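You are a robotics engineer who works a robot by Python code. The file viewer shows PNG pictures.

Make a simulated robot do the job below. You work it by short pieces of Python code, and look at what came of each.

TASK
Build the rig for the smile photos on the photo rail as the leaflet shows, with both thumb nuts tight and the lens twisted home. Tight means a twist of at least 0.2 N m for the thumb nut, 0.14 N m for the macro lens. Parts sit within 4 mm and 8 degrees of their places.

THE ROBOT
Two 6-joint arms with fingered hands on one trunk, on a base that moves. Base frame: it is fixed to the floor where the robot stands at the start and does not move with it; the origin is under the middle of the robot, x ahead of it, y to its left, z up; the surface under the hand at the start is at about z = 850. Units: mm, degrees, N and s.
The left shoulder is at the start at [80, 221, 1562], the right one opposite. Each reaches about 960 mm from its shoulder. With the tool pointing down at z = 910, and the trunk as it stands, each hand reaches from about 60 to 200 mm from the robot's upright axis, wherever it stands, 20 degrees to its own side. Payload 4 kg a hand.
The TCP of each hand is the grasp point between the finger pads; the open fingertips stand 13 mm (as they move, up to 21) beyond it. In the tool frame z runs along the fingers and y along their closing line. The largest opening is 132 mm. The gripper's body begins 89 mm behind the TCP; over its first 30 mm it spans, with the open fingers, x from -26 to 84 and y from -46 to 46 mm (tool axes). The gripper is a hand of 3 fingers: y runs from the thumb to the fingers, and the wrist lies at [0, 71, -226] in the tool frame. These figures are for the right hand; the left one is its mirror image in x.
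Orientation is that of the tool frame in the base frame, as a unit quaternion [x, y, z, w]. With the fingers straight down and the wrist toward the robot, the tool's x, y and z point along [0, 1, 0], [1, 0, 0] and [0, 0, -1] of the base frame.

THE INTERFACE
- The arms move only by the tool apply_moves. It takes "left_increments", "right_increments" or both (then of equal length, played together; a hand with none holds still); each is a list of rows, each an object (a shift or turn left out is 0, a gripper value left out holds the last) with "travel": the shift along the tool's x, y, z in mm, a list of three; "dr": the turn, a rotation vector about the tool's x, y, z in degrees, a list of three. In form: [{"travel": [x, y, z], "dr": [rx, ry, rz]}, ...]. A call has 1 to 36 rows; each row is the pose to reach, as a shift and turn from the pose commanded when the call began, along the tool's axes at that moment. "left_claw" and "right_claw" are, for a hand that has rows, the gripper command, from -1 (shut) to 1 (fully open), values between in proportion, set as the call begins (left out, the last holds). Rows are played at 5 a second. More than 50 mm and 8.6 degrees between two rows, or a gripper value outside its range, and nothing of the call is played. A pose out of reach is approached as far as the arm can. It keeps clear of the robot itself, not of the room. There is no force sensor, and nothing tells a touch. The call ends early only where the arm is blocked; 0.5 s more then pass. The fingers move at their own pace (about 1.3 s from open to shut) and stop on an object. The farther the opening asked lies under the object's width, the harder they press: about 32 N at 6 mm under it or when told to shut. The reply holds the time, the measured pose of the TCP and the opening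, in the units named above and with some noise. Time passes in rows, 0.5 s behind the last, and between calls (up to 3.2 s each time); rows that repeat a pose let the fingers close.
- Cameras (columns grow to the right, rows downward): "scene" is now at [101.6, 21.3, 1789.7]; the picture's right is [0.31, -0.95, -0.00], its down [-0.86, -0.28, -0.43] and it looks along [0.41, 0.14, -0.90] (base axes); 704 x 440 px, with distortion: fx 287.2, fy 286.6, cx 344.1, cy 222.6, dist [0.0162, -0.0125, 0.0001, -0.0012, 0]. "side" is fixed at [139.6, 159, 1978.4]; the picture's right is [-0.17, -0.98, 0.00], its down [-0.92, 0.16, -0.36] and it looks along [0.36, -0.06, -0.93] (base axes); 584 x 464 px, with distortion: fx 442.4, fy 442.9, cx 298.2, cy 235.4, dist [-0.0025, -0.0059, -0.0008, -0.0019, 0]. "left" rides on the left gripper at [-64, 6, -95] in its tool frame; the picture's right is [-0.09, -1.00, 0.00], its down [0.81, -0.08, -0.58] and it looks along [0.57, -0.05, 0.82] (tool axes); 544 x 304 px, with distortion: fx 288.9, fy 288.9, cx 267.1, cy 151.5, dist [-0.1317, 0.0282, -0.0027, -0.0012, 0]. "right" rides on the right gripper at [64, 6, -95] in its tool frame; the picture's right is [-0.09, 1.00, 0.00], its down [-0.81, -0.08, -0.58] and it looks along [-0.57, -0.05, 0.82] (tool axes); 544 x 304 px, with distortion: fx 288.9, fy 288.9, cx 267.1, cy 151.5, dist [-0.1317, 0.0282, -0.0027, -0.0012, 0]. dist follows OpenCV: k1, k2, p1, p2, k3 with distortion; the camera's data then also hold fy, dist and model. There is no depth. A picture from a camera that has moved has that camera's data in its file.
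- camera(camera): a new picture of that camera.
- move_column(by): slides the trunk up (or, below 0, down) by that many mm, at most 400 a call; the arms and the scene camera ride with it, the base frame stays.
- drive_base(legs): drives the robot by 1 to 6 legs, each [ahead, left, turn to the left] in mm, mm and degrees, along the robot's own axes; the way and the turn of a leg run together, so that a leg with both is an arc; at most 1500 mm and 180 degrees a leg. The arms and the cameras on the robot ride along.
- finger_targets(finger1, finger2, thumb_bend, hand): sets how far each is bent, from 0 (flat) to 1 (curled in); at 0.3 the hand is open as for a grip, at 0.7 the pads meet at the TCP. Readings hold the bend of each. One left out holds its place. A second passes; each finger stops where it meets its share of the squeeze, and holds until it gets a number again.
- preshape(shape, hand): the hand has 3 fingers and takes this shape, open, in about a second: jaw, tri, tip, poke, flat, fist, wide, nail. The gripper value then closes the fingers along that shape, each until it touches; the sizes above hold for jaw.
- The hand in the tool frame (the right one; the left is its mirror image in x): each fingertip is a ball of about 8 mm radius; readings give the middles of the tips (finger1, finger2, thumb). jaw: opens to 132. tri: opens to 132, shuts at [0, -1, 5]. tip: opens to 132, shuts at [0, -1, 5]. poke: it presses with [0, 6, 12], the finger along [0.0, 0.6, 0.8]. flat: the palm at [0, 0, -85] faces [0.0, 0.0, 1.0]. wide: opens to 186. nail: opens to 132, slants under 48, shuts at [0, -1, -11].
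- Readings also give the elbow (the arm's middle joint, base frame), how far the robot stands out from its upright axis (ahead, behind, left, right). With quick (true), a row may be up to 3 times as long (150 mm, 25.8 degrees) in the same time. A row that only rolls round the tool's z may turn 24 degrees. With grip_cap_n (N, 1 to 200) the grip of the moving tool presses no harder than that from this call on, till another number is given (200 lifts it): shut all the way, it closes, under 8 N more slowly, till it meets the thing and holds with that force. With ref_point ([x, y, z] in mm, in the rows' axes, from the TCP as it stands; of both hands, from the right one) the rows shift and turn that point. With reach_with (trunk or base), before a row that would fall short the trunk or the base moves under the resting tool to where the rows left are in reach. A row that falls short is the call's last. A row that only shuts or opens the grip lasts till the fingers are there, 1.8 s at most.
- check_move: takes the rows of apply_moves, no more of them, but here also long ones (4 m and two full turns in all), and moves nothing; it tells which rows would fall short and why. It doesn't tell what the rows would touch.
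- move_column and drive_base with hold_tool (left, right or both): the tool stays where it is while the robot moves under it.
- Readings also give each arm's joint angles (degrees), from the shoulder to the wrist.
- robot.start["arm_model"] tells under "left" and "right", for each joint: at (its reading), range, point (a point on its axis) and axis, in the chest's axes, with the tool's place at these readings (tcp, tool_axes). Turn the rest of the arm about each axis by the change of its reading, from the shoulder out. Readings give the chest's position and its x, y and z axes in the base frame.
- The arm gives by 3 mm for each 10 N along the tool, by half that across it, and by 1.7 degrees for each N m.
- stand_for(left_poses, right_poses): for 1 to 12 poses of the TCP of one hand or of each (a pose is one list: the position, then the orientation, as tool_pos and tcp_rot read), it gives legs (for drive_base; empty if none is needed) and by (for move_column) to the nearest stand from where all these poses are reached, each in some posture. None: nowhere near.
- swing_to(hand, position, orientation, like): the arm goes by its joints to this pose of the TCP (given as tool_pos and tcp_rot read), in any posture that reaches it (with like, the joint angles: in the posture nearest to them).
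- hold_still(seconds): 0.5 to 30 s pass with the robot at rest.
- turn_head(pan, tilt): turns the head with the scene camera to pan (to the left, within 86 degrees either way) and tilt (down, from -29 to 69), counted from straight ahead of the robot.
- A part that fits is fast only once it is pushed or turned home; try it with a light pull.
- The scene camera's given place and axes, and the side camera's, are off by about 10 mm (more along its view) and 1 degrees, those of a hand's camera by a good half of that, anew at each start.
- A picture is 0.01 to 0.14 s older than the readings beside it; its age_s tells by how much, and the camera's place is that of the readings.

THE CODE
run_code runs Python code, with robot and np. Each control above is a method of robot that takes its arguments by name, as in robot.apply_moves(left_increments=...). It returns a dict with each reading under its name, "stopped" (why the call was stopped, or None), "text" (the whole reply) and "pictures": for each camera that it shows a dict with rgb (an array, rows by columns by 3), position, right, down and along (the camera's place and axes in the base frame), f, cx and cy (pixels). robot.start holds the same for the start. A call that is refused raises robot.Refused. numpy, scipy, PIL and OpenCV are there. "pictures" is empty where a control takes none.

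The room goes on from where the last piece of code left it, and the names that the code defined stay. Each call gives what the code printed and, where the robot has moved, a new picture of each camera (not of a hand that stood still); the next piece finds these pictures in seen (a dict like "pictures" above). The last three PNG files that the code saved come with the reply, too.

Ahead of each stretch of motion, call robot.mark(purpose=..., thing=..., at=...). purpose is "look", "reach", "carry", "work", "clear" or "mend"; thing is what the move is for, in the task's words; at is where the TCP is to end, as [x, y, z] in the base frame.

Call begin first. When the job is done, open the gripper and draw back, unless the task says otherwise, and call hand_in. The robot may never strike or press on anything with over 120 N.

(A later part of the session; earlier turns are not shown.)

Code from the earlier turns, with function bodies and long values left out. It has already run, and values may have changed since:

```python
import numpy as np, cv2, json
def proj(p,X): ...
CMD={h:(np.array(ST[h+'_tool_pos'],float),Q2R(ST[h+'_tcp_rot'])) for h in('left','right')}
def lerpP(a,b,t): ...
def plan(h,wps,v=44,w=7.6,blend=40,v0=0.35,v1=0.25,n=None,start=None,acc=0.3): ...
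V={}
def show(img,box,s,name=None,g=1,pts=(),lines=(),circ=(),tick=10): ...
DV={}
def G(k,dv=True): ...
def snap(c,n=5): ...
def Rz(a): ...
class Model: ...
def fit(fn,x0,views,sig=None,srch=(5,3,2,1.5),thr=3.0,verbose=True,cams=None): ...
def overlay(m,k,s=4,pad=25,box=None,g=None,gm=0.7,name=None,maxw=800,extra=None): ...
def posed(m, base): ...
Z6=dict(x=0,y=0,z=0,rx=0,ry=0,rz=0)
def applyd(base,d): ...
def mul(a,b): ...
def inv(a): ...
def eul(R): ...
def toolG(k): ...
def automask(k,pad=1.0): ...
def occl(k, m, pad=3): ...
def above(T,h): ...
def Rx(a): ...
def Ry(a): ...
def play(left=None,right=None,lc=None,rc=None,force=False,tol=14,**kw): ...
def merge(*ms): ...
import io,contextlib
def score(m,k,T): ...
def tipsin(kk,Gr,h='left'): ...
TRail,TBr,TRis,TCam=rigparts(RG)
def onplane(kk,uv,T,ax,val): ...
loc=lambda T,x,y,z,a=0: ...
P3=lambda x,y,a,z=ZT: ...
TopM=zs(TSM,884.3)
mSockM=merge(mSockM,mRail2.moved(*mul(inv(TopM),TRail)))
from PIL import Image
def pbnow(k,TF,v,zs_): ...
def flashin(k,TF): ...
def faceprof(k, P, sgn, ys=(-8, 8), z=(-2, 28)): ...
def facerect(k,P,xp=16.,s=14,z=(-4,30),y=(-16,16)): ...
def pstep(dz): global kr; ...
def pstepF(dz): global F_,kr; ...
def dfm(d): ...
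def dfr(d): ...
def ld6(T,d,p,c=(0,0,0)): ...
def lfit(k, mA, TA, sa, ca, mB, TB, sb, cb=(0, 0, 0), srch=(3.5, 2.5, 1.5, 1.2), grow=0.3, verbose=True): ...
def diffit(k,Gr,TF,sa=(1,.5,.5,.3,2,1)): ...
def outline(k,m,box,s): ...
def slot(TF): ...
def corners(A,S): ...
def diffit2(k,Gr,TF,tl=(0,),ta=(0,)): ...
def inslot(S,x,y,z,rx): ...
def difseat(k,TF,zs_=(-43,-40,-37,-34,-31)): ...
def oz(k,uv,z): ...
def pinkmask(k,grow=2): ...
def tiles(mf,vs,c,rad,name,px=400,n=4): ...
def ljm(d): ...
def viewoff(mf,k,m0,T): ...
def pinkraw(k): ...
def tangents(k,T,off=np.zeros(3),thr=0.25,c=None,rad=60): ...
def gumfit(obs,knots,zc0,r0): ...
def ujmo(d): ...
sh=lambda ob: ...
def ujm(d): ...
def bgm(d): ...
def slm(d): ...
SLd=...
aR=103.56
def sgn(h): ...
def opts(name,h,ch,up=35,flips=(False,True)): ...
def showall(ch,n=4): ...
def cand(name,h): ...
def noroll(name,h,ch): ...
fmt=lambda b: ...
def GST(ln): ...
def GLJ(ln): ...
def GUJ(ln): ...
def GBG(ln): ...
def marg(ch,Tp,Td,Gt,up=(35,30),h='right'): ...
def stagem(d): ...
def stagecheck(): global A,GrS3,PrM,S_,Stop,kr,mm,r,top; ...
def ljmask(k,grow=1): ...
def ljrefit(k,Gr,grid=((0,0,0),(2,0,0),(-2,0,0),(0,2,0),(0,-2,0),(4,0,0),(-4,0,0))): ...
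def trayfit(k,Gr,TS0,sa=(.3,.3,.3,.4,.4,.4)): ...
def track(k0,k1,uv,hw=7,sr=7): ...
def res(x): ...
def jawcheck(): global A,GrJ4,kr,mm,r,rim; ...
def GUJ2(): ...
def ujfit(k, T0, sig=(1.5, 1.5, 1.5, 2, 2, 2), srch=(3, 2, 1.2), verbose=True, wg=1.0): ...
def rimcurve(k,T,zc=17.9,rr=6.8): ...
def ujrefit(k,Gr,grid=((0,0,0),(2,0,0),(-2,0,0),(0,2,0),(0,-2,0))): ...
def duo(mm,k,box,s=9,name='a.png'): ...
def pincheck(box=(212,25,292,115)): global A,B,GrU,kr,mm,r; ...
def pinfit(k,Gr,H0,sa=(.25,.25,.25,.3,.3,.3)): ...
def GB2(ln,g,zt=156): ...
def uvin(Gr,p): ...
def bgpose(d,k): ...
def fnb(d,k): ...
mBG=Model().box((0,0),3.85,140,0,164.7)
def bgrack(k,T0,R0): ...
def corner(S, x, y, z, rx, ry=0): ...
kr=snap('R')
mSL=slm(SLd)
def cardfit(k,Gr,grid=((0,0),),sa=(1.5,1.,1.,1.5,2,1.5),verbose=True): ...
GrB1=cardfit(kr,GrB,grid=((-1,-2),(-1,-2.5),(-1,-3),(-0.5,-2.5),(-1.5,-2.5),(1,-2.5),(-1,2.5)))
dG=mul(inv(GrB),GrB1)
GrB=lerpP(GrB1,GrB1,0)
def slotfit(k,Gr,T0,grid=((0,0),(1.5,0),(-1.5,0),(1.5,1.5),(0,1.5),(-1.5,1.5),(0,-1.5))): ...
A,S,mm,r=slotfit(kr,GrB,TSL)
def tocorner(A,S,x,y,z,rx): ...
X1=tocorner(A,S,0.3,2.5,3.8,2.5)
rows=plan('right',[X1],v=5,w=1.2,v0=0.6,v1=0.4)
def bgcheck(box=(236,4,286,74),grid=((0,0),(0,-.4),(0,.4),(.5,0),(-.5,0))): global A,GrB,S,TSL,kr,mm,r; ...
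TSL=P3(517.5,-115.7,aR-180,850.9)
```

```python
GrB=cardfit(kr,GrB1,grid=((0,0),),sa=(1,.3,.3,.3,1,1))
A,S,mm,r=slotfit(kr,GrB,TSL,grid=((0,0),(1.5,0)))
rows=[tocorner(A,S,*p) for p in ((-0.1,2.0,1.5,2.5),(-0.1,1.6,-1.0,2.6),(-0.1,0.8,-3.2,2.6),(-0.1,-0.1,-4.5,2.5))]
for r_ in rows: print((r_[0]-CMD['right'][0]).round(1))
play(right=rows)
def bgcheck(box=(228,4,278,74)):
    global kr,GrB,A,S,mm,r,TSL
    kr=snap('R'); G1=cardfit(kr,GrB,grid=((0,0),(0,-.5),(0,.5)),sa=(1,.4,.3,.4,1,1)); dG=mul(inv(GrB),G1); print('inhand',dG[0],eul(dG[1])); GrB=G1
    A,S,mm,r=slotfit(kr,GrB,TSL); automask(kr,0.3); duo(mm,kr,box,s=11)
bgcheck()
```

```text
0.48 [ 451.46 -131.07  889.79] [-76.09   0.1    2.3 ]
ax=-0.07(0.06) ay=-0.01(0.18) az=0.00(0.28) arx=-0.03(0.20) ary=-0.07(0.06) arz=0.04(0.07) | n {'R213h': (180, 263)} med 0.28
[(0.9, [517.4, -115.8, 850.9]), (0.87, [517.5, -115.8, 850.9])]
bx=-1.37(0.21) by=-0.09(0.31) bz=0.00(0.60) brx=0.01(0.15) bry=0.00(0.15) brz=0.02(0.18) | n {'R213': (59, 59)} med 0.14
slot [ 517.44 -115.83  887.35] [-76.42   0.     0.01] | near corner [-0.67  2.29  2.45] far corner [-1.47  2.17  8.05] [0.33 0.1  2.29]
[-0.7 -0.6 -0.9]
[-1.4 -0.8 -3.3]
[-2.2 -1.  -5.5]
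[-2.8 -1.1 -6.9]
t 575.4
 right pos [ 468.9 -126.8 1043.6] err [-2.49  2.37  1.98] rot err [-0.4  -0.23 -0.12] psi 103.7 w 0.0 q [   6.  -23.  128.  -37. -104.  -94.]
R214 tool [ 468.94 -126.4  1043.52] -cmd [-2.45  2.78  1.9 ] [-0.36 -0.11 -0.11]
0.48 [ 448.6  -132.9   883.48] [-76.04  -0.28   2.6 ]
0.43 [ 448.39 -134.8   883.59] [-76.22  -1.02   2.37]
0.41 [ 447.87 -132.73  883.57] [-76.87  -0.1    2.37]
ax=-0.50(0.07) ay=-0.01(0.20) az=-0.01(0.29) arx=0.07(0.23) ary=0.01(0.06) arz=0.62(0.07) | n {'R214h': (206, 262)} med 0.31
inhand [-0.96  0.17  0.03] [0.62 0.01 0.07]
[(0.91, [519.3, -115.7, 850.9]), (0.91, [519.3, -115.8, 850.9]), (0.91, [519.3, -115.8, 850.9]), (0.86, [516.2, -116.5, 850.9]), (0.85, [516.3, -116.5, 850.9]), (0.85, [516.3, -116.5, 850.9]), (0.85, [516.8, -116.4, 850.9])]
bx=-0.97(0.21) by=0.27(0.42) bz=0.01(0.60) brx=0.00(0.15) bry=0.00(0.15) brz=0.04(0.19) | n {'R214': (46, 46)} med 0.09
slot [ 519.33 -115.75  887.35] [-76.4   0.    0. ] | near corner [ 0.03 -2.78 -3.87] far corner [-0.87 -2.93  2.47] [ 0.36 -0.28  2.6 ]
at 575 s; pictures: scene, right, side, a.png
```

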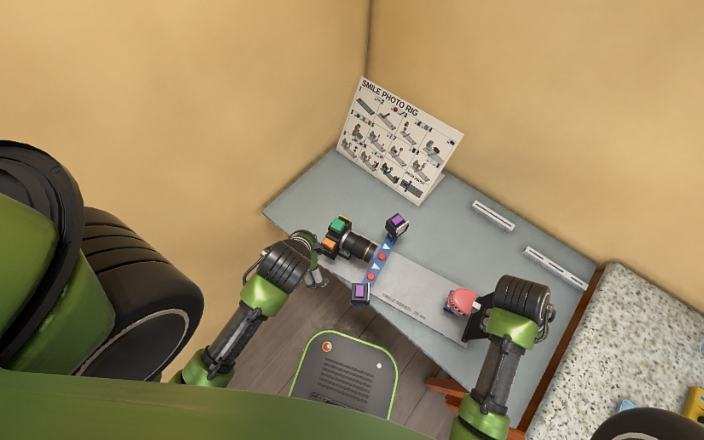

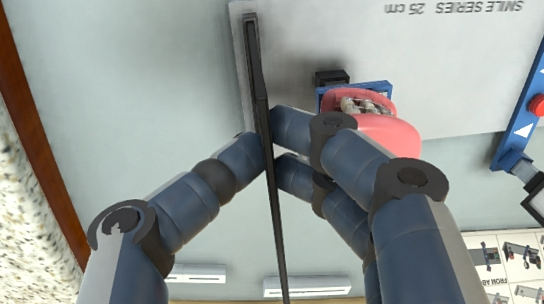

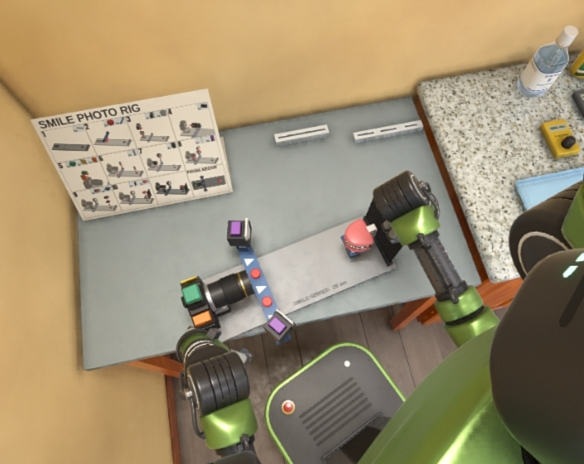

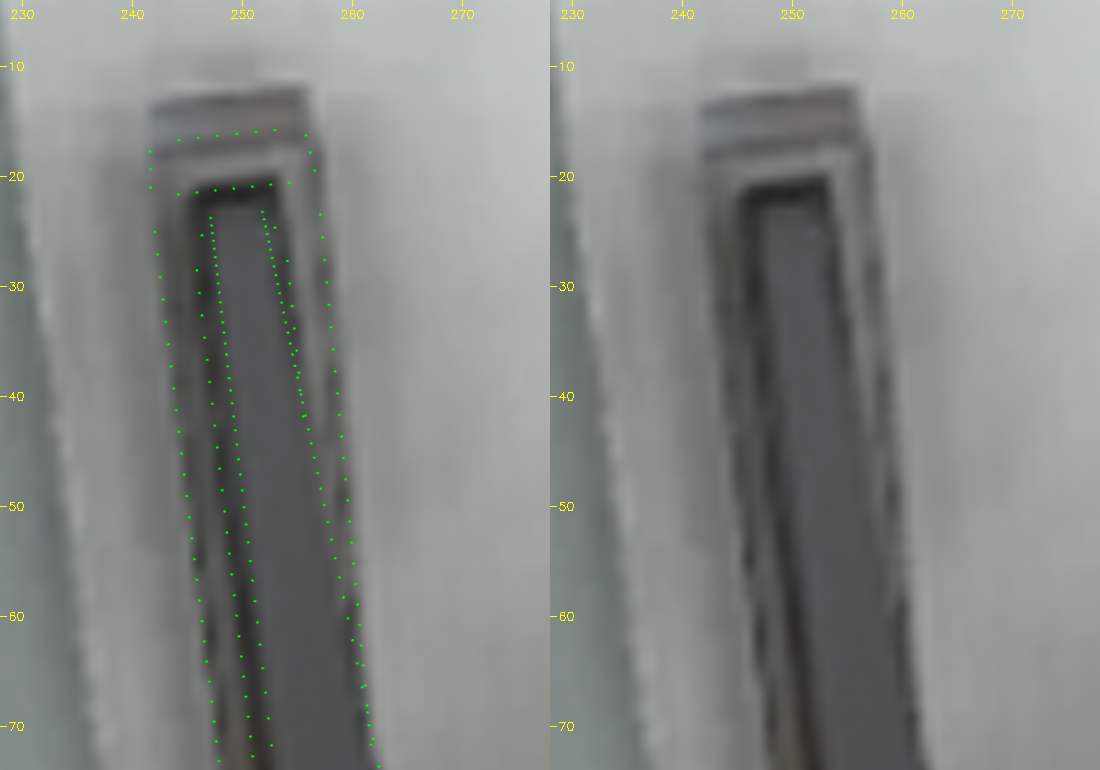

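```python
print(TRail[0],eul(TRail[1]),len(mSockM.seg))
def railfit(k,Gr,T0):
    ljmask(k,3); A=mul(toolG(k),Gr); occl(k,mBG.moved(*A)); occl(k,Model().box((0,0),60,60,0,31).moved(*P3(499.7,-45,aR,914)))
    res=[]
    for dx,dy in((0,0),(1.5,0),(-1.5,0),(0,-1.5),(1.5,-1.5),(-1.5,-1.5)):
        T=loc(T0,dx,dy,0)
        with contextlib.redirect_stdout(io.StringIO()) as f_: d=fit(posed(mSockM,T),Z6,[k],sig=dict(x=2,y=2,z=.7,rx=.15,ry=.15,rz=.6),srch=(2.5,1.5,1.2))
        T1=applyd(T,d); res.append((score(mSockM,k,T1),T1,f_.getvalue()))
    res.sort(key=lambda a:-a[0]); print([(round(float(s_),2),T[0].round(1).tolist(),float(eul(T[1])[0])) for s_,T,t in res]); print(res[0][2].strip()); return res[0][1]
for k in ('R212','R213',kr): TM=railfit(k,GrB,above(TopM,0.7))
overlay(mSockM.moved(*TM),kr,s=3,box=(210,0,544,170),name='a.png',maxw=1000);
```

```text
[438.18 208.74   0.  ] [-76.44   0.     0.  ] 60
[(0.78, [500.8, -45.3, 884.9], 13.505406395305537), (0.78, [500.8, -45.3, 885.0], 13.519324180616183), (0.78, [500.7, -45.3, 885.0], 13.502040898396398), (0.78, [500.7, -45.3, 885.0], 13.511433514413344), (0.77, [498.8, -46.1, 885.2], 12.927275847904875), (0.77, [498.8, -46.1, 885.2], 12.936281180709393)]
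x=-0.03(0.35) y=-0.78(0.24) z=-0.06(0.67) rx=0.01(0.15) ry=-0.00(0.15) rz=-0.06(0.15) | n {'R212': (79, 85)} med 0.16
[(0.85, [500.0, -44.1, 885.0], 13.46353917932321), (0.84, [500.1, -44.1, 885.0], 13.465029737870376), (0.83, [500.2, -44.1, 884.9], 13.474025579813638), (0.83, [500.2, -44.1, 884.9], 13.467792732489455), (0.69, [497.8, -44.9, 885.5], 12.987332672015219), (0.69, [497.8, -44.9, 885.4], 12.983164998878953)]
x=1.02(0.32) y=-0.72(0.17) z=-0.01(0.65) rx=0.01(0.14) ry=-0.00(0.15) rz=-0.10(0.12) | n {'R213': (102, 108)} med 0.14
[(0.86, [498.8, -44.8, 885.0], 13.484335145878816), (0.86, [498.8, -44.8, 885.0], 13.48506220975135), (0.85, [498.7, -44.9, 885.0], 13.486691700707253), (0.85, [498.7, -44.8, 885.0], 13.486498621563351), (0.74, [499.7, -44.5, 884.7], 13.65745535022895), (0.74, [499.8, -44.5, 884.7], 13.685938358346448)]
x=-0.27(0.32) y=-1.41(0.17) z=-0.02(0.65) rx=0.00(0.14) ry=0.01(0.15) rz=-0.08(0.13) | n {'R214': (112, 117)} med 0.14
at 575 s; pictures: a.png
```

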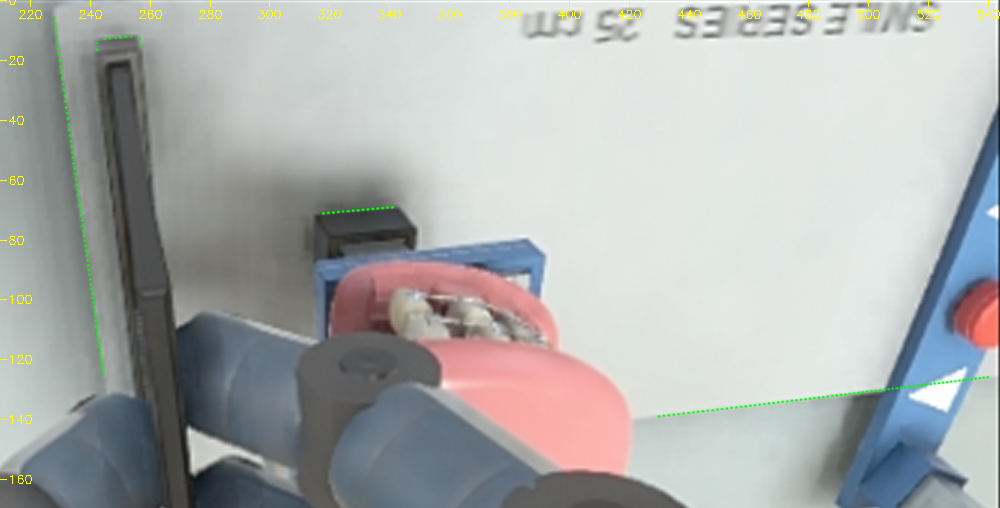

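```python
def darkspan(k,v,u0,u1):
    row=np.asarray(V[k]['rgb']).astype(float)[v-2:v+3,u0:u1].mean((0,2)); lo=row.min(); i=row.argmin(); L=(row[:3].mean()+lo)/2; R_=(row[-3:].mean()+lo)/2
    a=i
    while row[a]<L: a-=1
    b=i
    while row[b]<R_: b+=1
    return round(u0+a+(row[a]-L)/(row[a]-row[a+1]),2),round(u0+b-(row[b]-R_)/(row[b]-row[b-1]),2)
for k in ('R211','R212','R213','R214'): print(k,[darkspan(k,v,u-11,u+11) for v,u in((205,274),(230,277),(255,280),(268,282))],V[k]['st']['right_fingertips'])
ims=[show(V[k]['rgb'],(240,10,300,304),3.2,g=0.6,tick=20) for k in('R212','R213','R214')]; automask(kr,0.3); ims.append(overlay(mBG.moved(*mul(toolG(kr),GrB)),kr,s=3.2,box=(240,10,300,304),maxw=2000,gm=0.6))
Image.fromarray(np.hstack(ims)).save('a.png')
```

```text
R211 [(np.float64(266.41), np.float64(275.32)), (np.float64(268.96), np.float64(277.5)), (np.float64(271.68), np.float64(279.46)), (np.float64(273.33), np.float64(280.5))] [[12.0, 7.6, 5.8], [-12.1, 8.4, 5.6], [-0.5, -11.2, 4.8]]
R212 [(np.float64(270.2), np.float64(279.24)), (np.float64(273.67), np.float64(282.08)), (np.float64(277.25), np.float64(285.17)), (np.float64(279.02), np.float64(286.43))] [[12.2, 5.7, 5.4], [-12.7, 7.3, 5.1], [0.1, -7.7, 4.4]]
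R213 [(np.float64(270.25), np.float64(279.27)), (np.float64(273.67), np.float64(282.1)), (np.float64(277.25), np.float64(285.11)), (np.float64(278.95), np.float64(286.44))] [[12.2, 5.7, 5.4], [-12.7, 7.3, 5.1], [0.1, -7.7, 4.4]]
R214 [(np.float64(269.72), np.float64(279.0)), (np.float64(273.26), np.float64(281.63)), (np.float64(276.49), np.float64(284.34)), (np.float64(278.11), np.float64(285.63))] [[12.2, 5.7, 5.4], [-12.7, 7.3, 5.1], [0.1, -7.7, 4.4]]
at 575 s; pictures: a.png
```

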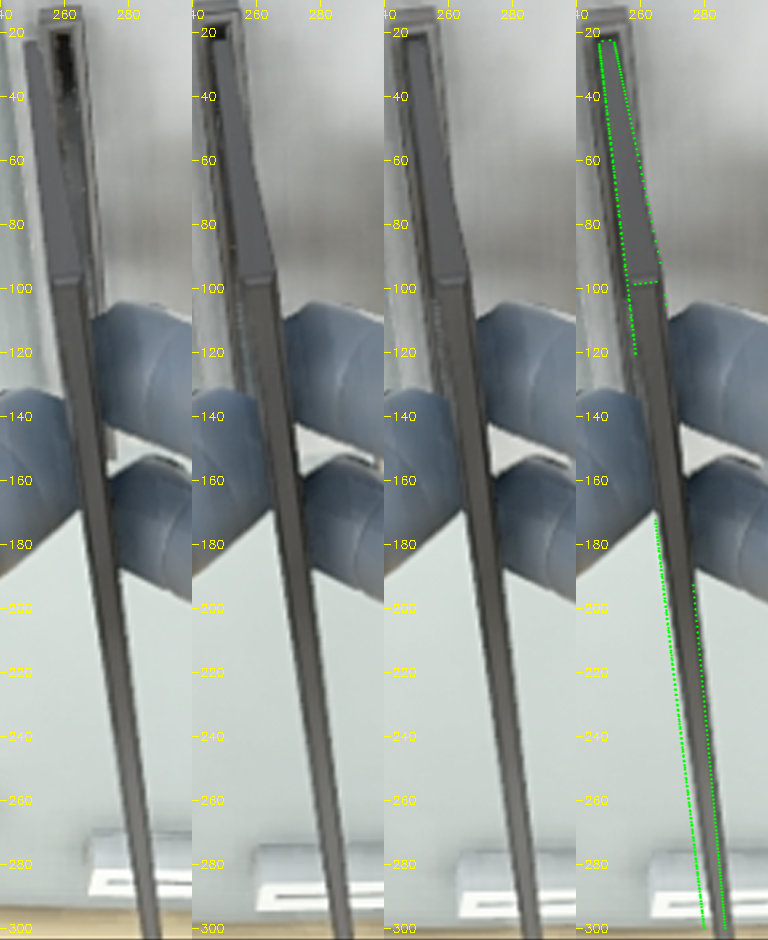

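```python
def cardfit(k,Gr,grid=((0,0,0),),sa=(1.5,1.,1.,1.5,2,1.5),verbose=True):
    kb=k+'h'; V[kb]=V[k]; DV[kb]=DV.get(k,np.zeros(6)); automask(kb,0.3); res=[]; c=np.array([0,-41,154.])
    for rx,ry,rz in grid:
        T0=mul(mul(toolG(k),Gr),mul((c,Rx(rx)@Ry(ry)@Rz(rz)),(-c,np.eye(3))))
        fn=lambda d:mBG.moved(*ld6(T0,d,'a',c))
        with contextlib.redirect_stdout(io.StringIO()) as f_: d=fit(fn,{'a'+n:0. for n in Z6},[kb],sig={'a'+n:sa[i] for i,n in enumerate(Z6)},srch=(2.5,1.5,1.2))
        T1=ld6(T0,d,'a',c); res.append((score(mBG,kb,T1),T1,f_.getvalue()))
    if verbose:
        for s_,T1,t in res: print('%.2f'%s_,(T1[0]+T1[1]@[0,-70,0]).round(2),eul(T1[1]))
    s_,T1,t=max(res,key=lambda a:a[0]); print(t.strip()); return mul(inv(toolG(k)),T1)
gz=[(0,0,z) for z in(-2.5,-2,-1.5,-1,-0.5,0.5,1,1.5,2)]
G213=cardfit('R213',GrB,grid=gz,sa=(1,.3,.3,.3,1,1))
GrB=cardfit(kr,GrB,grid=gz,sa=(1,.3,.3,.3,1,1))
automask(kr,0.3); im1=overlay(mBG.moved(*mul(toolG(kr),GrB)),kr,s=6,box=(235,10,295,150),maxw=2000,gm=0.6); im2=overlay(mBG.moved(*mul(toolG(kr),GrB)),kr,s=6,box=(250,164,310,304),maxw=2000,gm=0.6)
Image.fromarray(np.hstack([im1,im2])).save('a.png')
```

```text
0.25 [ 451.52 -130.55  889.77] [-77.51  -0.04   2.35]
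0.37 [ 451.55 -131.19  889.78] [-76.81   0.06   2.33]
0.48 [ 451.5  -131.05  889.77] [-76.12   0.1    2.32]
0.48 [ 451.51 -131.07  889.78] [-76.08   0.09   2.32]
0.46 [ 451.56 -131.29  889.78] [-75.65  -0.02   2.32]
0.90 [ 451.5  -131.15  889.77] [-74.4    0.02   2.31]
0.90 [ 451.49 -131.14  889.77] [-74.4    0.02   2.31]
0.90 [ 451.49 -131.14  889.77] [-74.39   0.02   2.31]
0.90 [ 451.51 -131.11  889.77] [-74.39   0.03   2.32]
ax=-0.33(0.05) ay=-0.00(0.18) az=0.00(0.28) arx=-0.06(0.20) ary=-0.03(0.09) arz=0.58(0.07) | n {'R213h': (180, 180)} med 0.13
0.23 [ 448.48 -132.36  883.48] [-78.25  -0.32   2.61]
0.42 [ 448.49 -132.55  883.49] [-77.06  -0.09   2.58]
0.43 [ 448.51 -132.59  883.49] [-76.97  -0.11   2.59]
0.46 [ 448.65 -132.82  883.47] [-76.49  -0.24   2.61]
0.83 [ 448.67 -133.21  883.48] [-75.55  -0.46   2.58]
0.91 [ 448.63 -132.89  883.48] [-75.35  -0.3    2.59]
0.90 [ 448.63 -132.88  883.47] [-75.34  -0.29   2.6 ]
0.90 [ 448.64 -132.9   883.47] [-75.34  -0.3    2.6 ]
0.90 [ 448.65 -132.89  883.49] [-75.3   -0.28   2.6 ]
ax=-0.33(0.05) ay=0.03(0.18) az=0.00(0.28) arx=0.00(0.20) ary=0.01(0.08) arz=0.19(0.07) | n {'R214h': (183, 184)} med 0.12
at 575 s; pictures: a.png
```

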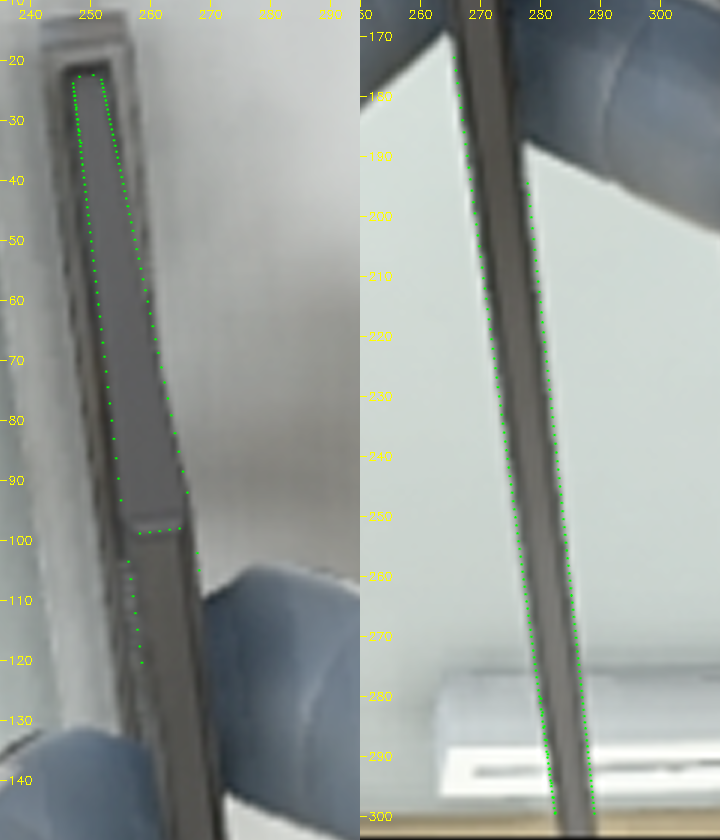

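```python
A=mul(toolG(kr),GrB); cn=A[0]+A[1]@[0,-70,0]
S=(cn+Rz(-76.52)@np.array([-0.05,70.0,3.9]),Rz(-76.52)); print(S[0])
Af=mul(toolG(kr),G213); Af=(Af[0]+cn-(Af[0]+Af[1]@[0,-70,0]),Af[1]); print(eul(Af[1]))
rows=[tocorner(Af,S,*p) for p in ((0,0,-3.9,2.55),(0,-0.1,-5,2.3),(0,-0.3,-6.5,1.6),(0,-0.3,-8.5,0.8),(0,-0.2,-11,0.2))]
rows=[lerpP(CMD['right'],rows[0],0.55)]+rows
for r_ in rows: print((r_[0]-CMD['right'][0]).round(1),eul(r_[1]))
play(right=rows)
kr=snap('R'); G1=cardfit(kr,G213,grid=[(0,0,0),(0,0,.5),(0,0,-.5),(0,.4,0),(0,-.4,0)],sa=(1,.4,.5,.5,1,1)); dG=mul(inv(G213),G1); print('inhand',dG[0],eul(dG[1])); GrB=G1
A=mul(toolG(kr),GrB); r=mul(inv(S),A); print('near',r[0]+r[1]@[0,-70,0]+[0,70,0],'far',r[0]+r[1]@[0,70,0]-[0,70,0],eul(r[1]))
automask(kr,0.3); duo(mBG.moved(*A),kr,(228,4,288,124),s=7)
```

```text
[ 516.69 -116.52  887.38]
[-74.97  -0.35   2.53]
[ 0.1 -0.8 -0. ] [-167.09    0.76  174.85]
[ 0.3 -1.5 -0. ] [-167.79    0.77  174.69]
[ 0.8 -1.4 -1.2] [-167.79    0.52  174.7 ]
[ 2.5 -1.  -3. ] [-167.79   -0.18  174.71]
[ 4.7 -0.5 -5.4] [-167.79   -0.98  174.73]
[ 6.3 -0.1 -8.2] [-167.79   -1.58  174.74]
t 577.0
 right pos [ 472.8 -126.6 1039.6] err [-4.93  2.64  6.16] rot err [-0.22 -0.21 -0.06] psi 102.0 w 0.0 q [   8.  -20.  125.  -36. -106.  -95.]
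R215 tool [ 473.25 -126.98 1039.5 ] -cmd [-4.49  2.26  6.06] [-0.18 -0.22 -0.11]
0.84 [ 446.34 -132.4   880.44] [-76.79   0.45   0.4 ]
0.84 [ 445.64 -132.51  880.53] [-76.78   0.48   0.17]
0.84 [ 446.35 -132.45  880.43] [-76.79   0.44   0.4 ]
0.84 [ 446.34 -132.32  880.44] [-76.78   0.49   0.41]
0.81 [ 446.9  -135.04  880.44] [-76.74  -0.46   0.39]
ax=0.06(0.06) ay=-0.01(0.23) az=0.04(0.45) arx=0.04(0.26) ary=0.28(0.10) arz=0.24(0.08) | n {'R215h': (176, 179)} med 0.17
inhand [-0.51  0.11  0.07] [-0.26  0.28  0.04]
near [-0.91 -2.11 -6.95] far [-0.23 -2.11 -5.96] [-0.27  0.44  0.4 ]
at 577 s; pictures: scene, right, side, a.png
```

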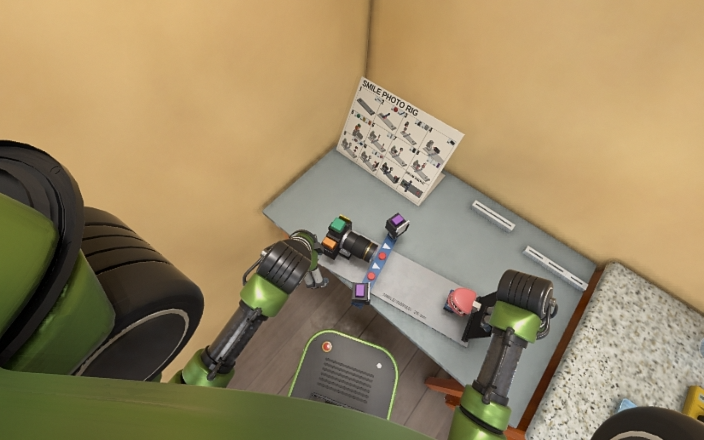

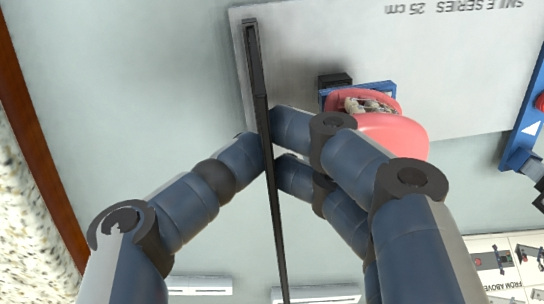

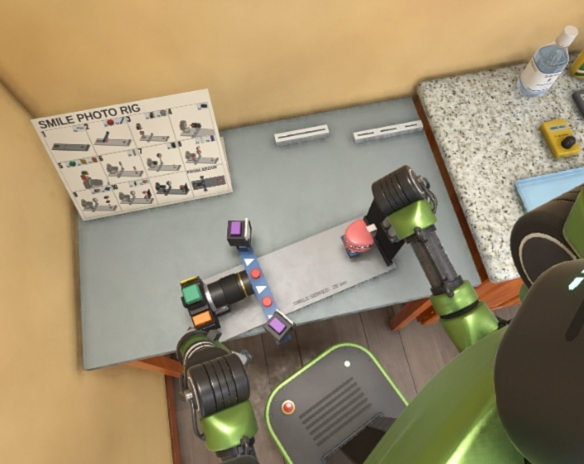

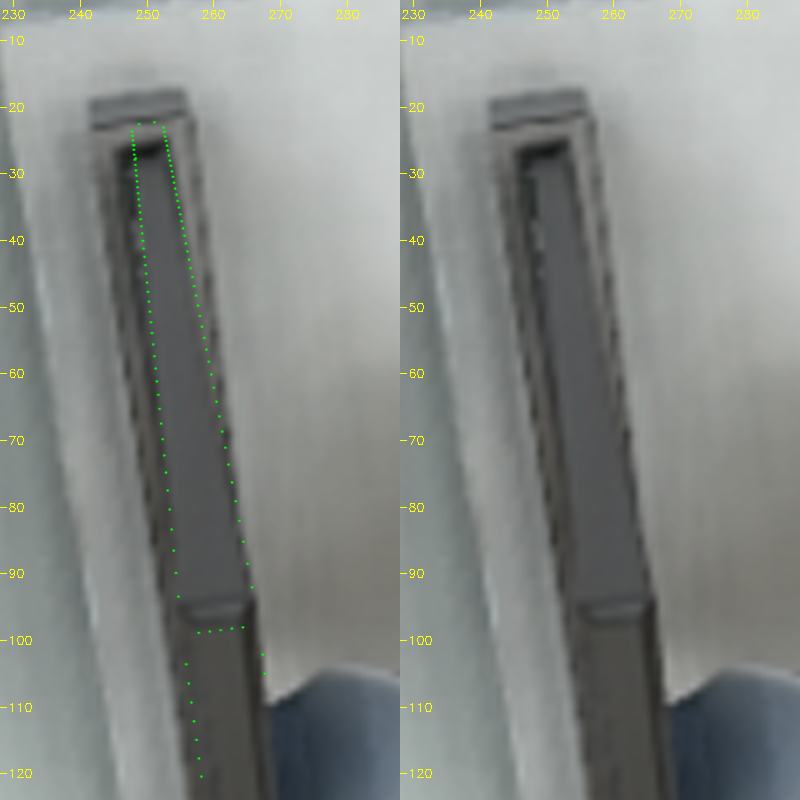

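```python
G1=cardfit(kr,G213,grid=[(1.5,0,0),(1.5,.4,0),(1.2,0.3,-0.3),(1.8,0.3,-0.3),(2.2,0.3,-0.3)],sa=(1,.6,.8,.7,1,1)); dG=mul(inv(G213),G1); print('inhand',dG[0],eul(dG[1]),'at grip',dG[0]+dG[1]@[0,-41,154]-[0,-41,154]); GrB=G1
A=mul(toolG(kr),GrB); TM=railfit(kr,GrB,above(TopM,0.7))
def prof(k,u0=249.5):
    im=np.asarray(V[k]['rgb']).astype(float).mean(2); return [int(round(im[v,int(u0)-1:int(u0)+2].mean())) for v in range(8,36)]
for k in('R213','R214',kr): print(k,prof(k))
r=mul(inv(S),A); print('near',r[0]+r[1]@[0,-70,0]+[0,70,0],'far',r[0]+r[1]@[0,70,0]-[0,70,0],eul(r[1]))
print('mouth near edge',onplane(kr,(249.5,25),S,2,0),onplane('R214',(249.5,20.4),S,2,0))
ks=snap('S'); kc=snap('C')
mm=merge(mBG.moved(*A),mSL.moved(*above(S,-SLd['sz'])))
u=proj(G(ks),S[0][None])[0]; im1=show(V[ks]['rgb'],(int(u[0])-30,int(u[1])-40,int(u[0])+30,int(u[1])+40),9,g=0.6,tick=10)
u=proj(G(kc),S[0][None])[0]; im2=show(V[kc]['rgb'],(int(u[0])-30,int(u[1])-40,int(u[0])+30,int(u[1])+40),9,g=0.6,tick=10)
Image.fromarray(np.hstack([im1,im2])).save('b.png'); automask(kr,0.3); duo(mBG.moved(*A),kr,(228,4,288,124),s=7)
```

```text
0.85 [ 450.29 -131.72  879.61] [-76.82   0.36   1.94]
0.84 [ 450.21 -131.7   879.62] [-76.82   0.37   1.91]
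0.85 [ 448.7  -132.02  879.8 ] [-76.81   0.39   1.4 ]
0.85 [ 450.56 -131.63  879.6 ] [-76.83   0.37   2.03]
0.84 [ 450.71 -131.59  879.6 ] [-76.83   0.37   2.09]
ax=0.05(0.06) ay=-0.31(0.29) az=-0.12(0.68) arx=-0.16(0.26) ary=-0.08(0.10) arz=0.02(0.08) | n {'R215h': (172, 174)} med 0.13
inhand [-0.35  2.48  0.64] [-0.28  0.23  1.04] at grip [ 0.05 -0.31 -0.13]
[(0.82, [499.5, -44.7, 885.1], 13.48994144531175), (0.82, [499.6, -44.7, 885.0], 13.476609267193128), (0.82, [499.5, -44.7, 885.1], 13.487653206689048), (0.82, [499.6, -44.7, 885.0], 13.479921559056033), (0.82, [499.6, -44.7, 885.0], 13.486291611962603), (0.82, [499.6, -44.7, 885.0], 13.483294607030839)]
x=1.95(0.26) y=-0.89(0.16) z=0.09(0.64) rx=0.02(0.14) ry=-0.00(0.15) rz=-0.07(0.12) | n {'R215': (115, 120)} med 0.14
R213 [129, 109, 73, 71, 76, 66, 59, 91, 78, 37, 16, 9, 8, 6, 12, 47, 51, 51, 51, 51, 51, 52, 52, 52, 52, 51, 50, 49]
R214 [140, 127, 120, 119, 116, 65, 71, 76, 75, 60, 73, 91, 68, 25, 19, 40, 45, 49, 50, 51, 52, 52, 51, 49, 49, 48, 47, 46]
R215 [172, 166, 164, 161, 156, 149, 140, 133, 133, 130, 94, 75, 81, 83, 45, 86, 84, 59, 23, 12, 27, 39, 48, 45, 45, 45, 45, 44]
near [-0.78  0.28 -7.58] far [-0.04  0.23 -4.16] [-0.29  0.39  1.4 ]
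mouth near edge [ -0.2 -71.2   0. ] [ -0.3 -72.4   0. ]
at 577 s; pictures: b.png, a.png
```

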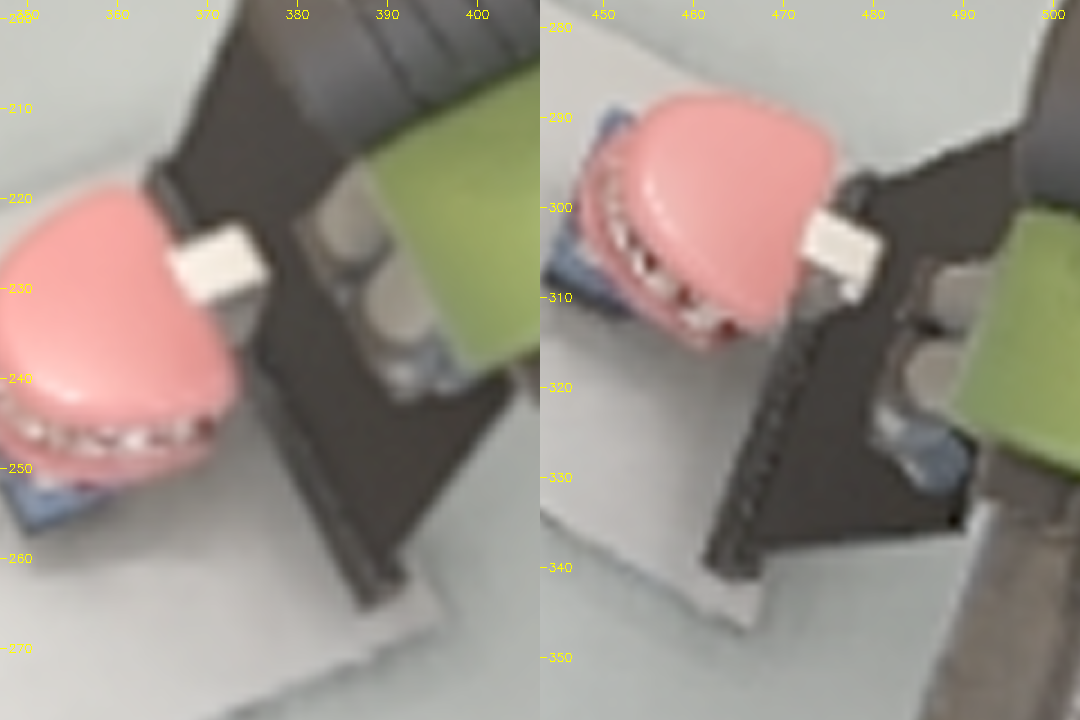

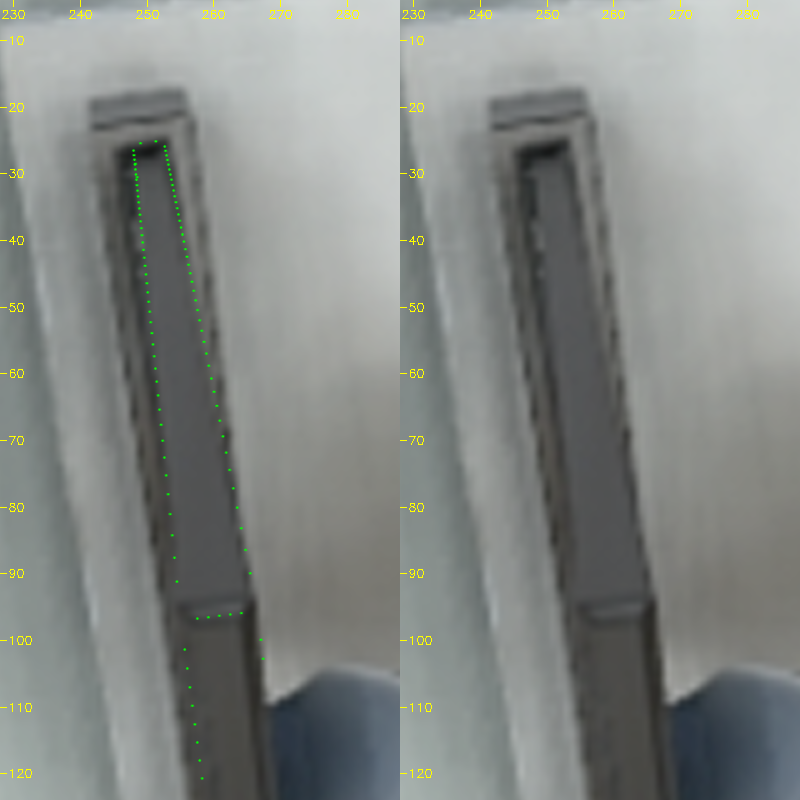

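```python
GrB=cardfit(kr,G213,grid=[(1.8,0.3,-0.3)],sa=(1,.6,.8,.7,1,1)); A=mul(toolG(kr),GrB); cn=A[0]+A[1]@[0,-70,0]
S=(cn-Rz(-76.52)@np.array([0,-70+1.15,-5.1]),Rz(-76.52)); print(S[0])
Af=(A[0]+np.array([2.1,0.2,-4.0]),A[1])
rows=[tocorner(Af,S,*p) for p in ((0,1.5,-6,2.1),(0,0.6,-4.6,2.4),(0,-1.2,-4.2,2.6))]
for r_ in rows: print((r_[0]-CMD['right'][0]).round(1),eul(r_[1]))
robot.mark(purpose='mend',thing='background card',at=[float(v) for v in rows[-1][0]])
play(right=rows)
kr=snap('R'); print(prof(kr))
G1=cardfit(kr,GrB,grid=[(0,0,0),(-.5,0,0),(-1,0,0),(-1.5,0,0),(-.5,-.3,0.3),(-1.5,-.3,0.3)],sa=(1,.6,.8,.5,1,1)); dG=mul(inv(G213),G1); print('inhand vs free',dG[0],eul(dG[1]))
A=mul(toolG(kr),G1); r=mul(inv(S),A); print('near',r[0]+r[1]@[0,-70,0]+[0,70,0],'far',r[0]+r[1]@[0,70,0]-[0,70,0],eul(r[1]))
automask(kr,0.3); duo(mBG.moved(*A),kr,(228,4,288,124),s=7)
```

```text
0.85 [ 450.56 -131.63  879.6 ] [-76.83   0.37   2.03]
ax=0.05(0.06) ay=-0.11(0.28) az=-0.06(0.69) arx=-0.13(0.26) ary=-0.10(0.11) arz=-0.00(0.08) | n {'R215h': (168, 170)} med 0.14
[ 517.52 -115.58  884.7 ]
[-2.2  1.   3.2] [-167.5    -1.51  175.11]
[-3.9  0.6  4.7] [-167.5    -1.21  175.11]
[-6.2  0.   5.2] [-167.5    -1.01  175.1 ]
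t 578.1
 right pos [ 470.6 -125.9 1040.3] err [-0.97  3.34  1.7 ] rot err [ 0.07 -0.15  0.06] psi 102.5 w 0.0 q [   6.  -22.  126.  -36. -106.  -94.]
R216 tool [ 471.06 -125.9  1040.26] -cmd [-0.51  3.33  1.66] [-0.01 -0.12  0.09]
[170, 168, 167, 166, 163, 158, 147, 139, 134, 134, 109, 79, 80, 85, 77, 52, 87, 78, 40, 28, 44, 50, 52, 52, 53, 52, 53, 53]
0.78 [ 450.14 -132.05  880.44] [-76.71  -0.27   2.47]
0.80 [ 448.51 -132.5   880.63] [-76.69  -0.28   1.91]
0.78 [ 447.77 -132.8   880.73] [-76.68  -0.32   1.63]
0.78 [ 446.59 -133.01  880.85] [-76.68  -0.3    1.22]
0.78 [ 448.47 -132.82  880.67] [-76.65  -0.37   1.88]
0.77 [ 446.47 -133.33  880.89] [-76.64  -0.38   1.16]
ax=0.11(0.05) ay=-0.03(0.29) az=0.23(0.68) arx=-0.13(0.24) ary=-0.48(0.06) arz=-0.35(0.05) | n {'R216h': (248, 255)} med 0.14
inhand vs free [1.36 2.64 0.94] [-0.65 -0.26  1.04]
near [ 0.37 -1.05 -4.07] far [ 0.77 -1.13  0.6 ] [-0.17 -0.28  1.91]
at 578 s; pictures: scene, side, a.png
```

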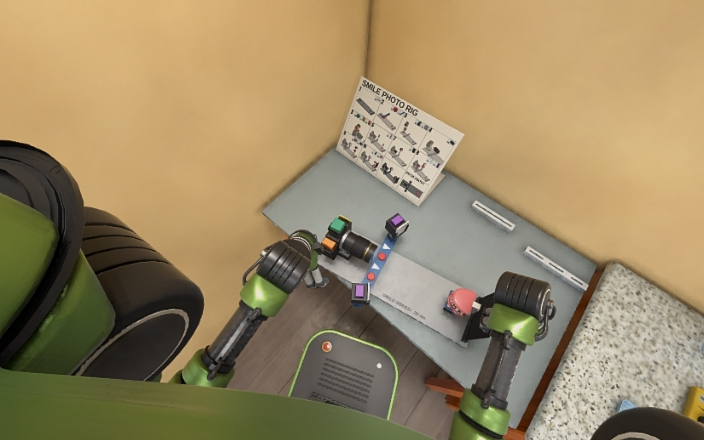

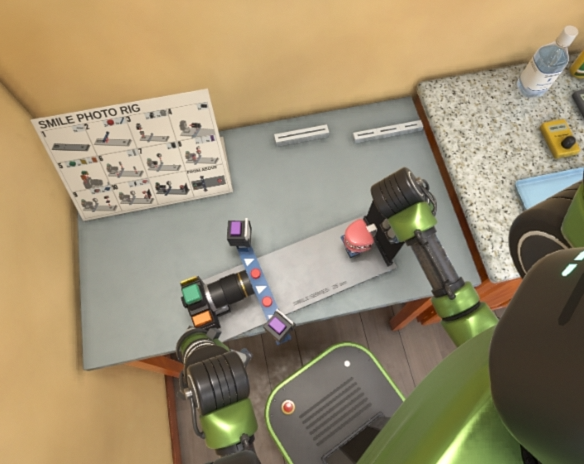

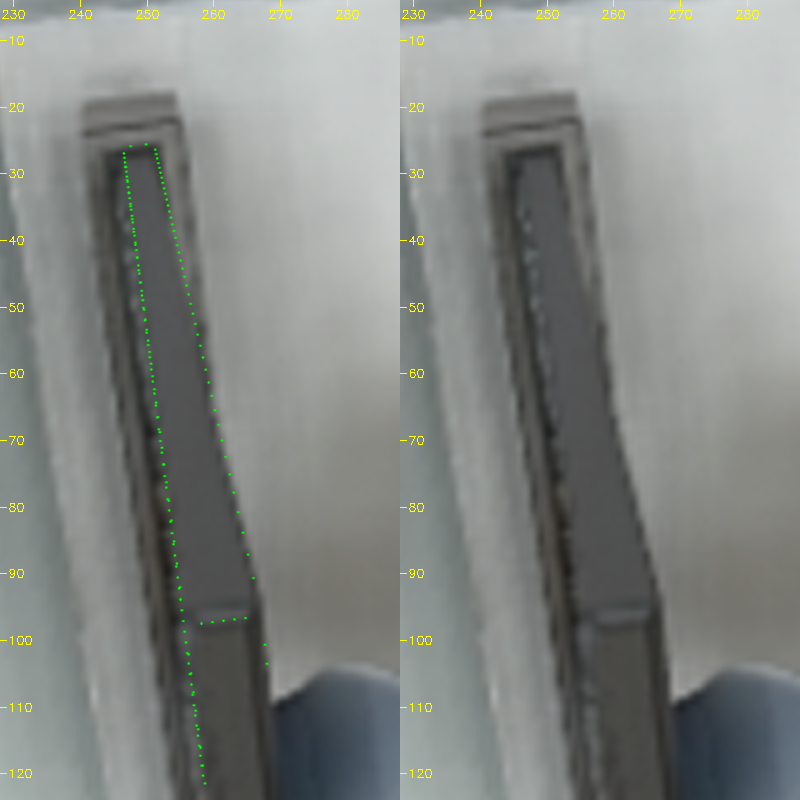

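```python
GrB=cardfit(kr,GrB,grid=[(0,-.4,0)],sa=(1,.6,.8,.2,1,1)); A=mul(toolG(kr),GrB); cn=A[0]+A[1]@[0,-70,0]
S=(cn-Rz(-76.52)@np.array([0,-70,-4.2]),Rz(-76.52)); print(S[0],eul(A[1]))
rows=[tocorner(A,S,*p) for p in ((0,-0.4,-5.5,2.3),(0,-0.7,-7.2,1.9),(0,-0.7,-9,1.4),(0,-0.5,-11,0.9))]
for r_ in rows: print((r_[0]-CMD['right'][0]).round(1),eul(r_[1]))
robot.mark(purpose='carry',thing='background card',at=[float(v) for v in tocorner(A,S,0,0,-22,0)[0]])
play(right=rows)
kr=snap('R'); print(prof(kr))
G1=cardfit(kr,GrB,grid=[(0,0,0),(0,.4,0),(0,-.4,0),(.6,0,0)],sa=(1,.5,.5,.2,1,1)); dG=mul(inv(GrB),G1); print('inhand',dG[0],eul(dG[1]))
A=mul(toolG(kr),G1); r=mul(inv(S),A); print('near',r[0]+r[1]@[0,-70,0]+[0,70,0],'far',r[0]+r[1]@[0,70,0]-[0,70,0],eul(r[1]))
automask(kr,0.3); duo(mBG.moved(*A),kr,(228,4,288,124),s=7)
```

```text
0.77 [ 450.26 -132.4   880.49] [-76.65  -0.37   2.49]
ax=0.17(0.06) ay=0.12(0.29) az=0.32(0.68) arx=-0.04(0.16) ary=-0.17(0.06) arz=-0.30(0.05) | n {'R216h': (250, 254)} med 0.16
[ 518.33 -116.09  884.69] [-76.65  -0.37   2.49]
[ 0.4 -0.9 -1.4] [-167.36   -1.21  174.74]
[ 1.1 -0.7 -3.2] [-167.36   -1.61  174.74]
[ 2.5 -0.4 -5.3] [-167.36   -2.11  174.75]
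[ 4.  -0.  -7.5] [-167.36   -2.61  174.76]
t 579.3
 right pos [ 475.1 -127.2 1033. ] err [-0.48  2.07  1.87] rot err [-0.19 -0.32 -0.11] psi 102.3 w 0.0 q [   7.  -20.  124.  -36. -106.  -95.]
R217 tool [ 474.25 -126.76 1032.99] -cmd [-1.33  2.51  1.86] [-0.15 -0.21 -0.15]
[151, 159, 167, 167, 163, 164, 160, 158, 148, 140, 132, 131, 131, 111, 76, 83, 82, 64, 71, 91, 68, 26, 33, 50, 56, 47, 44, 45]
0.87 [ 448.98 -132.89  873.75] [-76.86   0.06   0.99]
0.84 [ 448.81 -132.49  873.79] [-76.84   0.22   0.97]
0.73 [ 449.36 -134.87  873.8 ] [-76.56  -0.5    0.96]
0.88 [ 450.65 -132.45  873.54] [-76.88   0.08   1.58]
ax=-0.11(0.05) ay=0.06(0.23) az=-0.04(0.46) arx=0.01(0.18) ary=0.24(0.05) arz=-0.12(0.05) | n {'R217h': (248, 249)} med 0.15
inhand [-0.66  1.71  0.41] [-0.12  0.24  0.61]
near [  0.14   0.37 -11.15] far [ 1.01  0.31 -7.3 ] [-0.36  0.08  1.58]
at 579 s; pictures: scene, right, side, a.png
```

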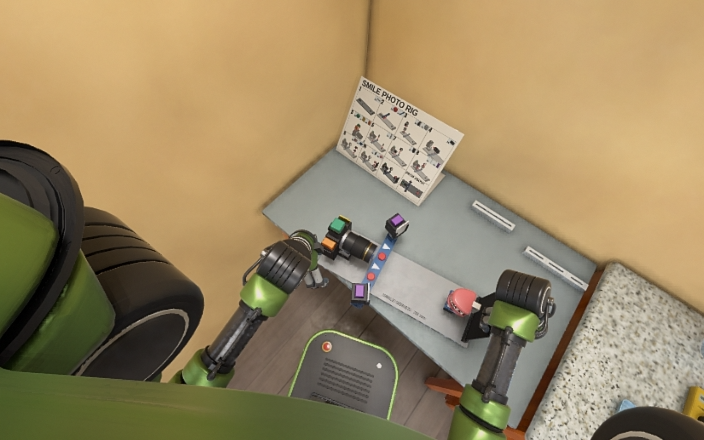

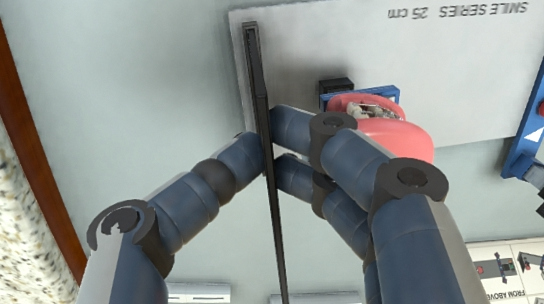

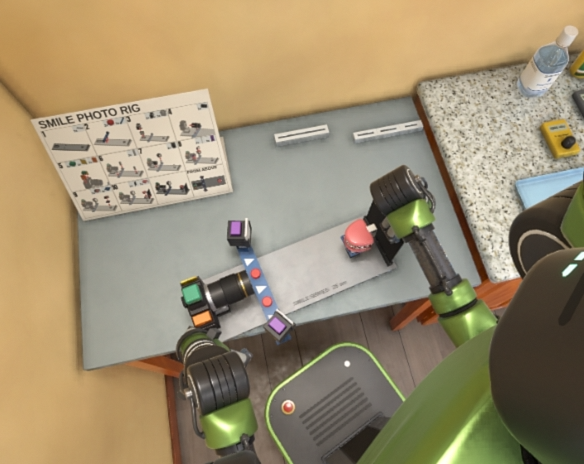

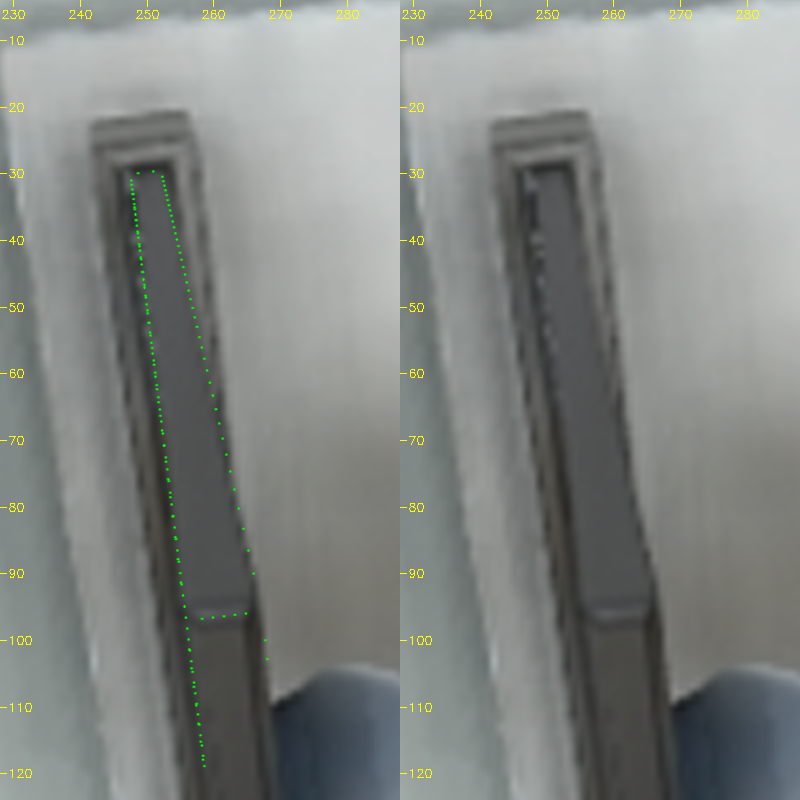

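```python
GrB=G1; A=mul(toolG(kr),GrB); cn=A[0]+A[1]@[0,-70,0]
S=(cn-Rz(-76.65)@np.array([0,-70,-11.1]),Rz(-76.65))
rows=[tocorner(A,S,*p) for p in ((0,0.2,-13,1.0),(0,0.3,-16,0.4),(0,0.4,-19.5,0.1),(0,0.4,-22.3,0.05))]
for r_ in rows: print((r_[0]-CMD['right'][0]).round(1),eul(r_[1]))
play(right=rows)
kr=snap('R'); print(prof(kr))
G1=cardfit(kr,GrB,grid=[(0,0,0),(0,.4,0),(0,-.4,0),(.6,0,0),(-.6,0,0)],sa=(1,.5,.5,.2,1,1)); dG=mul(inv(GrB),G1); print('inhand',dG[0],eul(dG[1]))
A=mul(toolG(kr),G1); r=mul(inv(S),A); print('near',r[0]+r[1]@[0,-70,0]+[0,70,0],'far',r[0]+r[1]@[0,70,0]-[0,70,0],eul(r[1]))
automask(kr,0.3); duo(mBG.moved(*A),kr,(228,4,288,124),s=7)
```

```text
[ 1.7  0.7 -2.2] [-167.14   -3.18  174.84]
[ 3.4  1.1 -5.4] [-167.14   -3.78  174.85]
[ 4.3  1.3 -9.1] [-167.14   -4.08  174.85]
[  4.4   1.4 -11.9] [-167.14   -4.13  174.85]
t 580.5
 right pos [ 477.4 -124.3 1022.6] err [-2.58  3.6   3.39] rot err [-0.15 -0.34 -0.15] psi 102.4 w 0.0 q [   7.  -19.  121.  -36. -106.  -95.]
R218 tool [ 477.03 -124.65 1022.72] -cmd [-2.95  3.25  3.52] [-0.13 -0.39 -0.24]
[128, 155, 163, 169, 167, 165, 163, 163, 160, 157, 148, 136, 130, 130, 130, 87, 86, 87, 66, 72, 91, 77, 28, 25, 46, 51, 54, 51]
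0.86 [ 449.7  -131.6   863.85] [-76.79  -0.04   0.2 ]
0.86 [ 449.61 -131.55  863.87] [-76.8   -0.02   0.19]
0.86 [ 449.72 -131.62  863.86] [-76.78  -0.04   0.2 ]
0.85 [ 451.39 -131.19  863.61] [-76.8   -0.03   0.79]
0.84 [ 448.02 -132.    864.15] [-76.79  -0.04  -0.4 ]
ax=0.02(0.05) ay=-0.10(0.24) az=-0.06(0.46) arx=-0.03(0.17) ary=-0.02(0.05) arz=-0.05(0.05) | n {'R218h': (255, 255)} med 0.14
inhand [ 0.12 -0.17 -0.07] [-0.05 -0.02 -0.03]
near [ -1.04  -0.73 -20.79] far [ -0.7   -0.73 -20.3 ] [-0.14 -0.04  0.2 ]
at 580 s; pictures: scene, right, side, a.png
```

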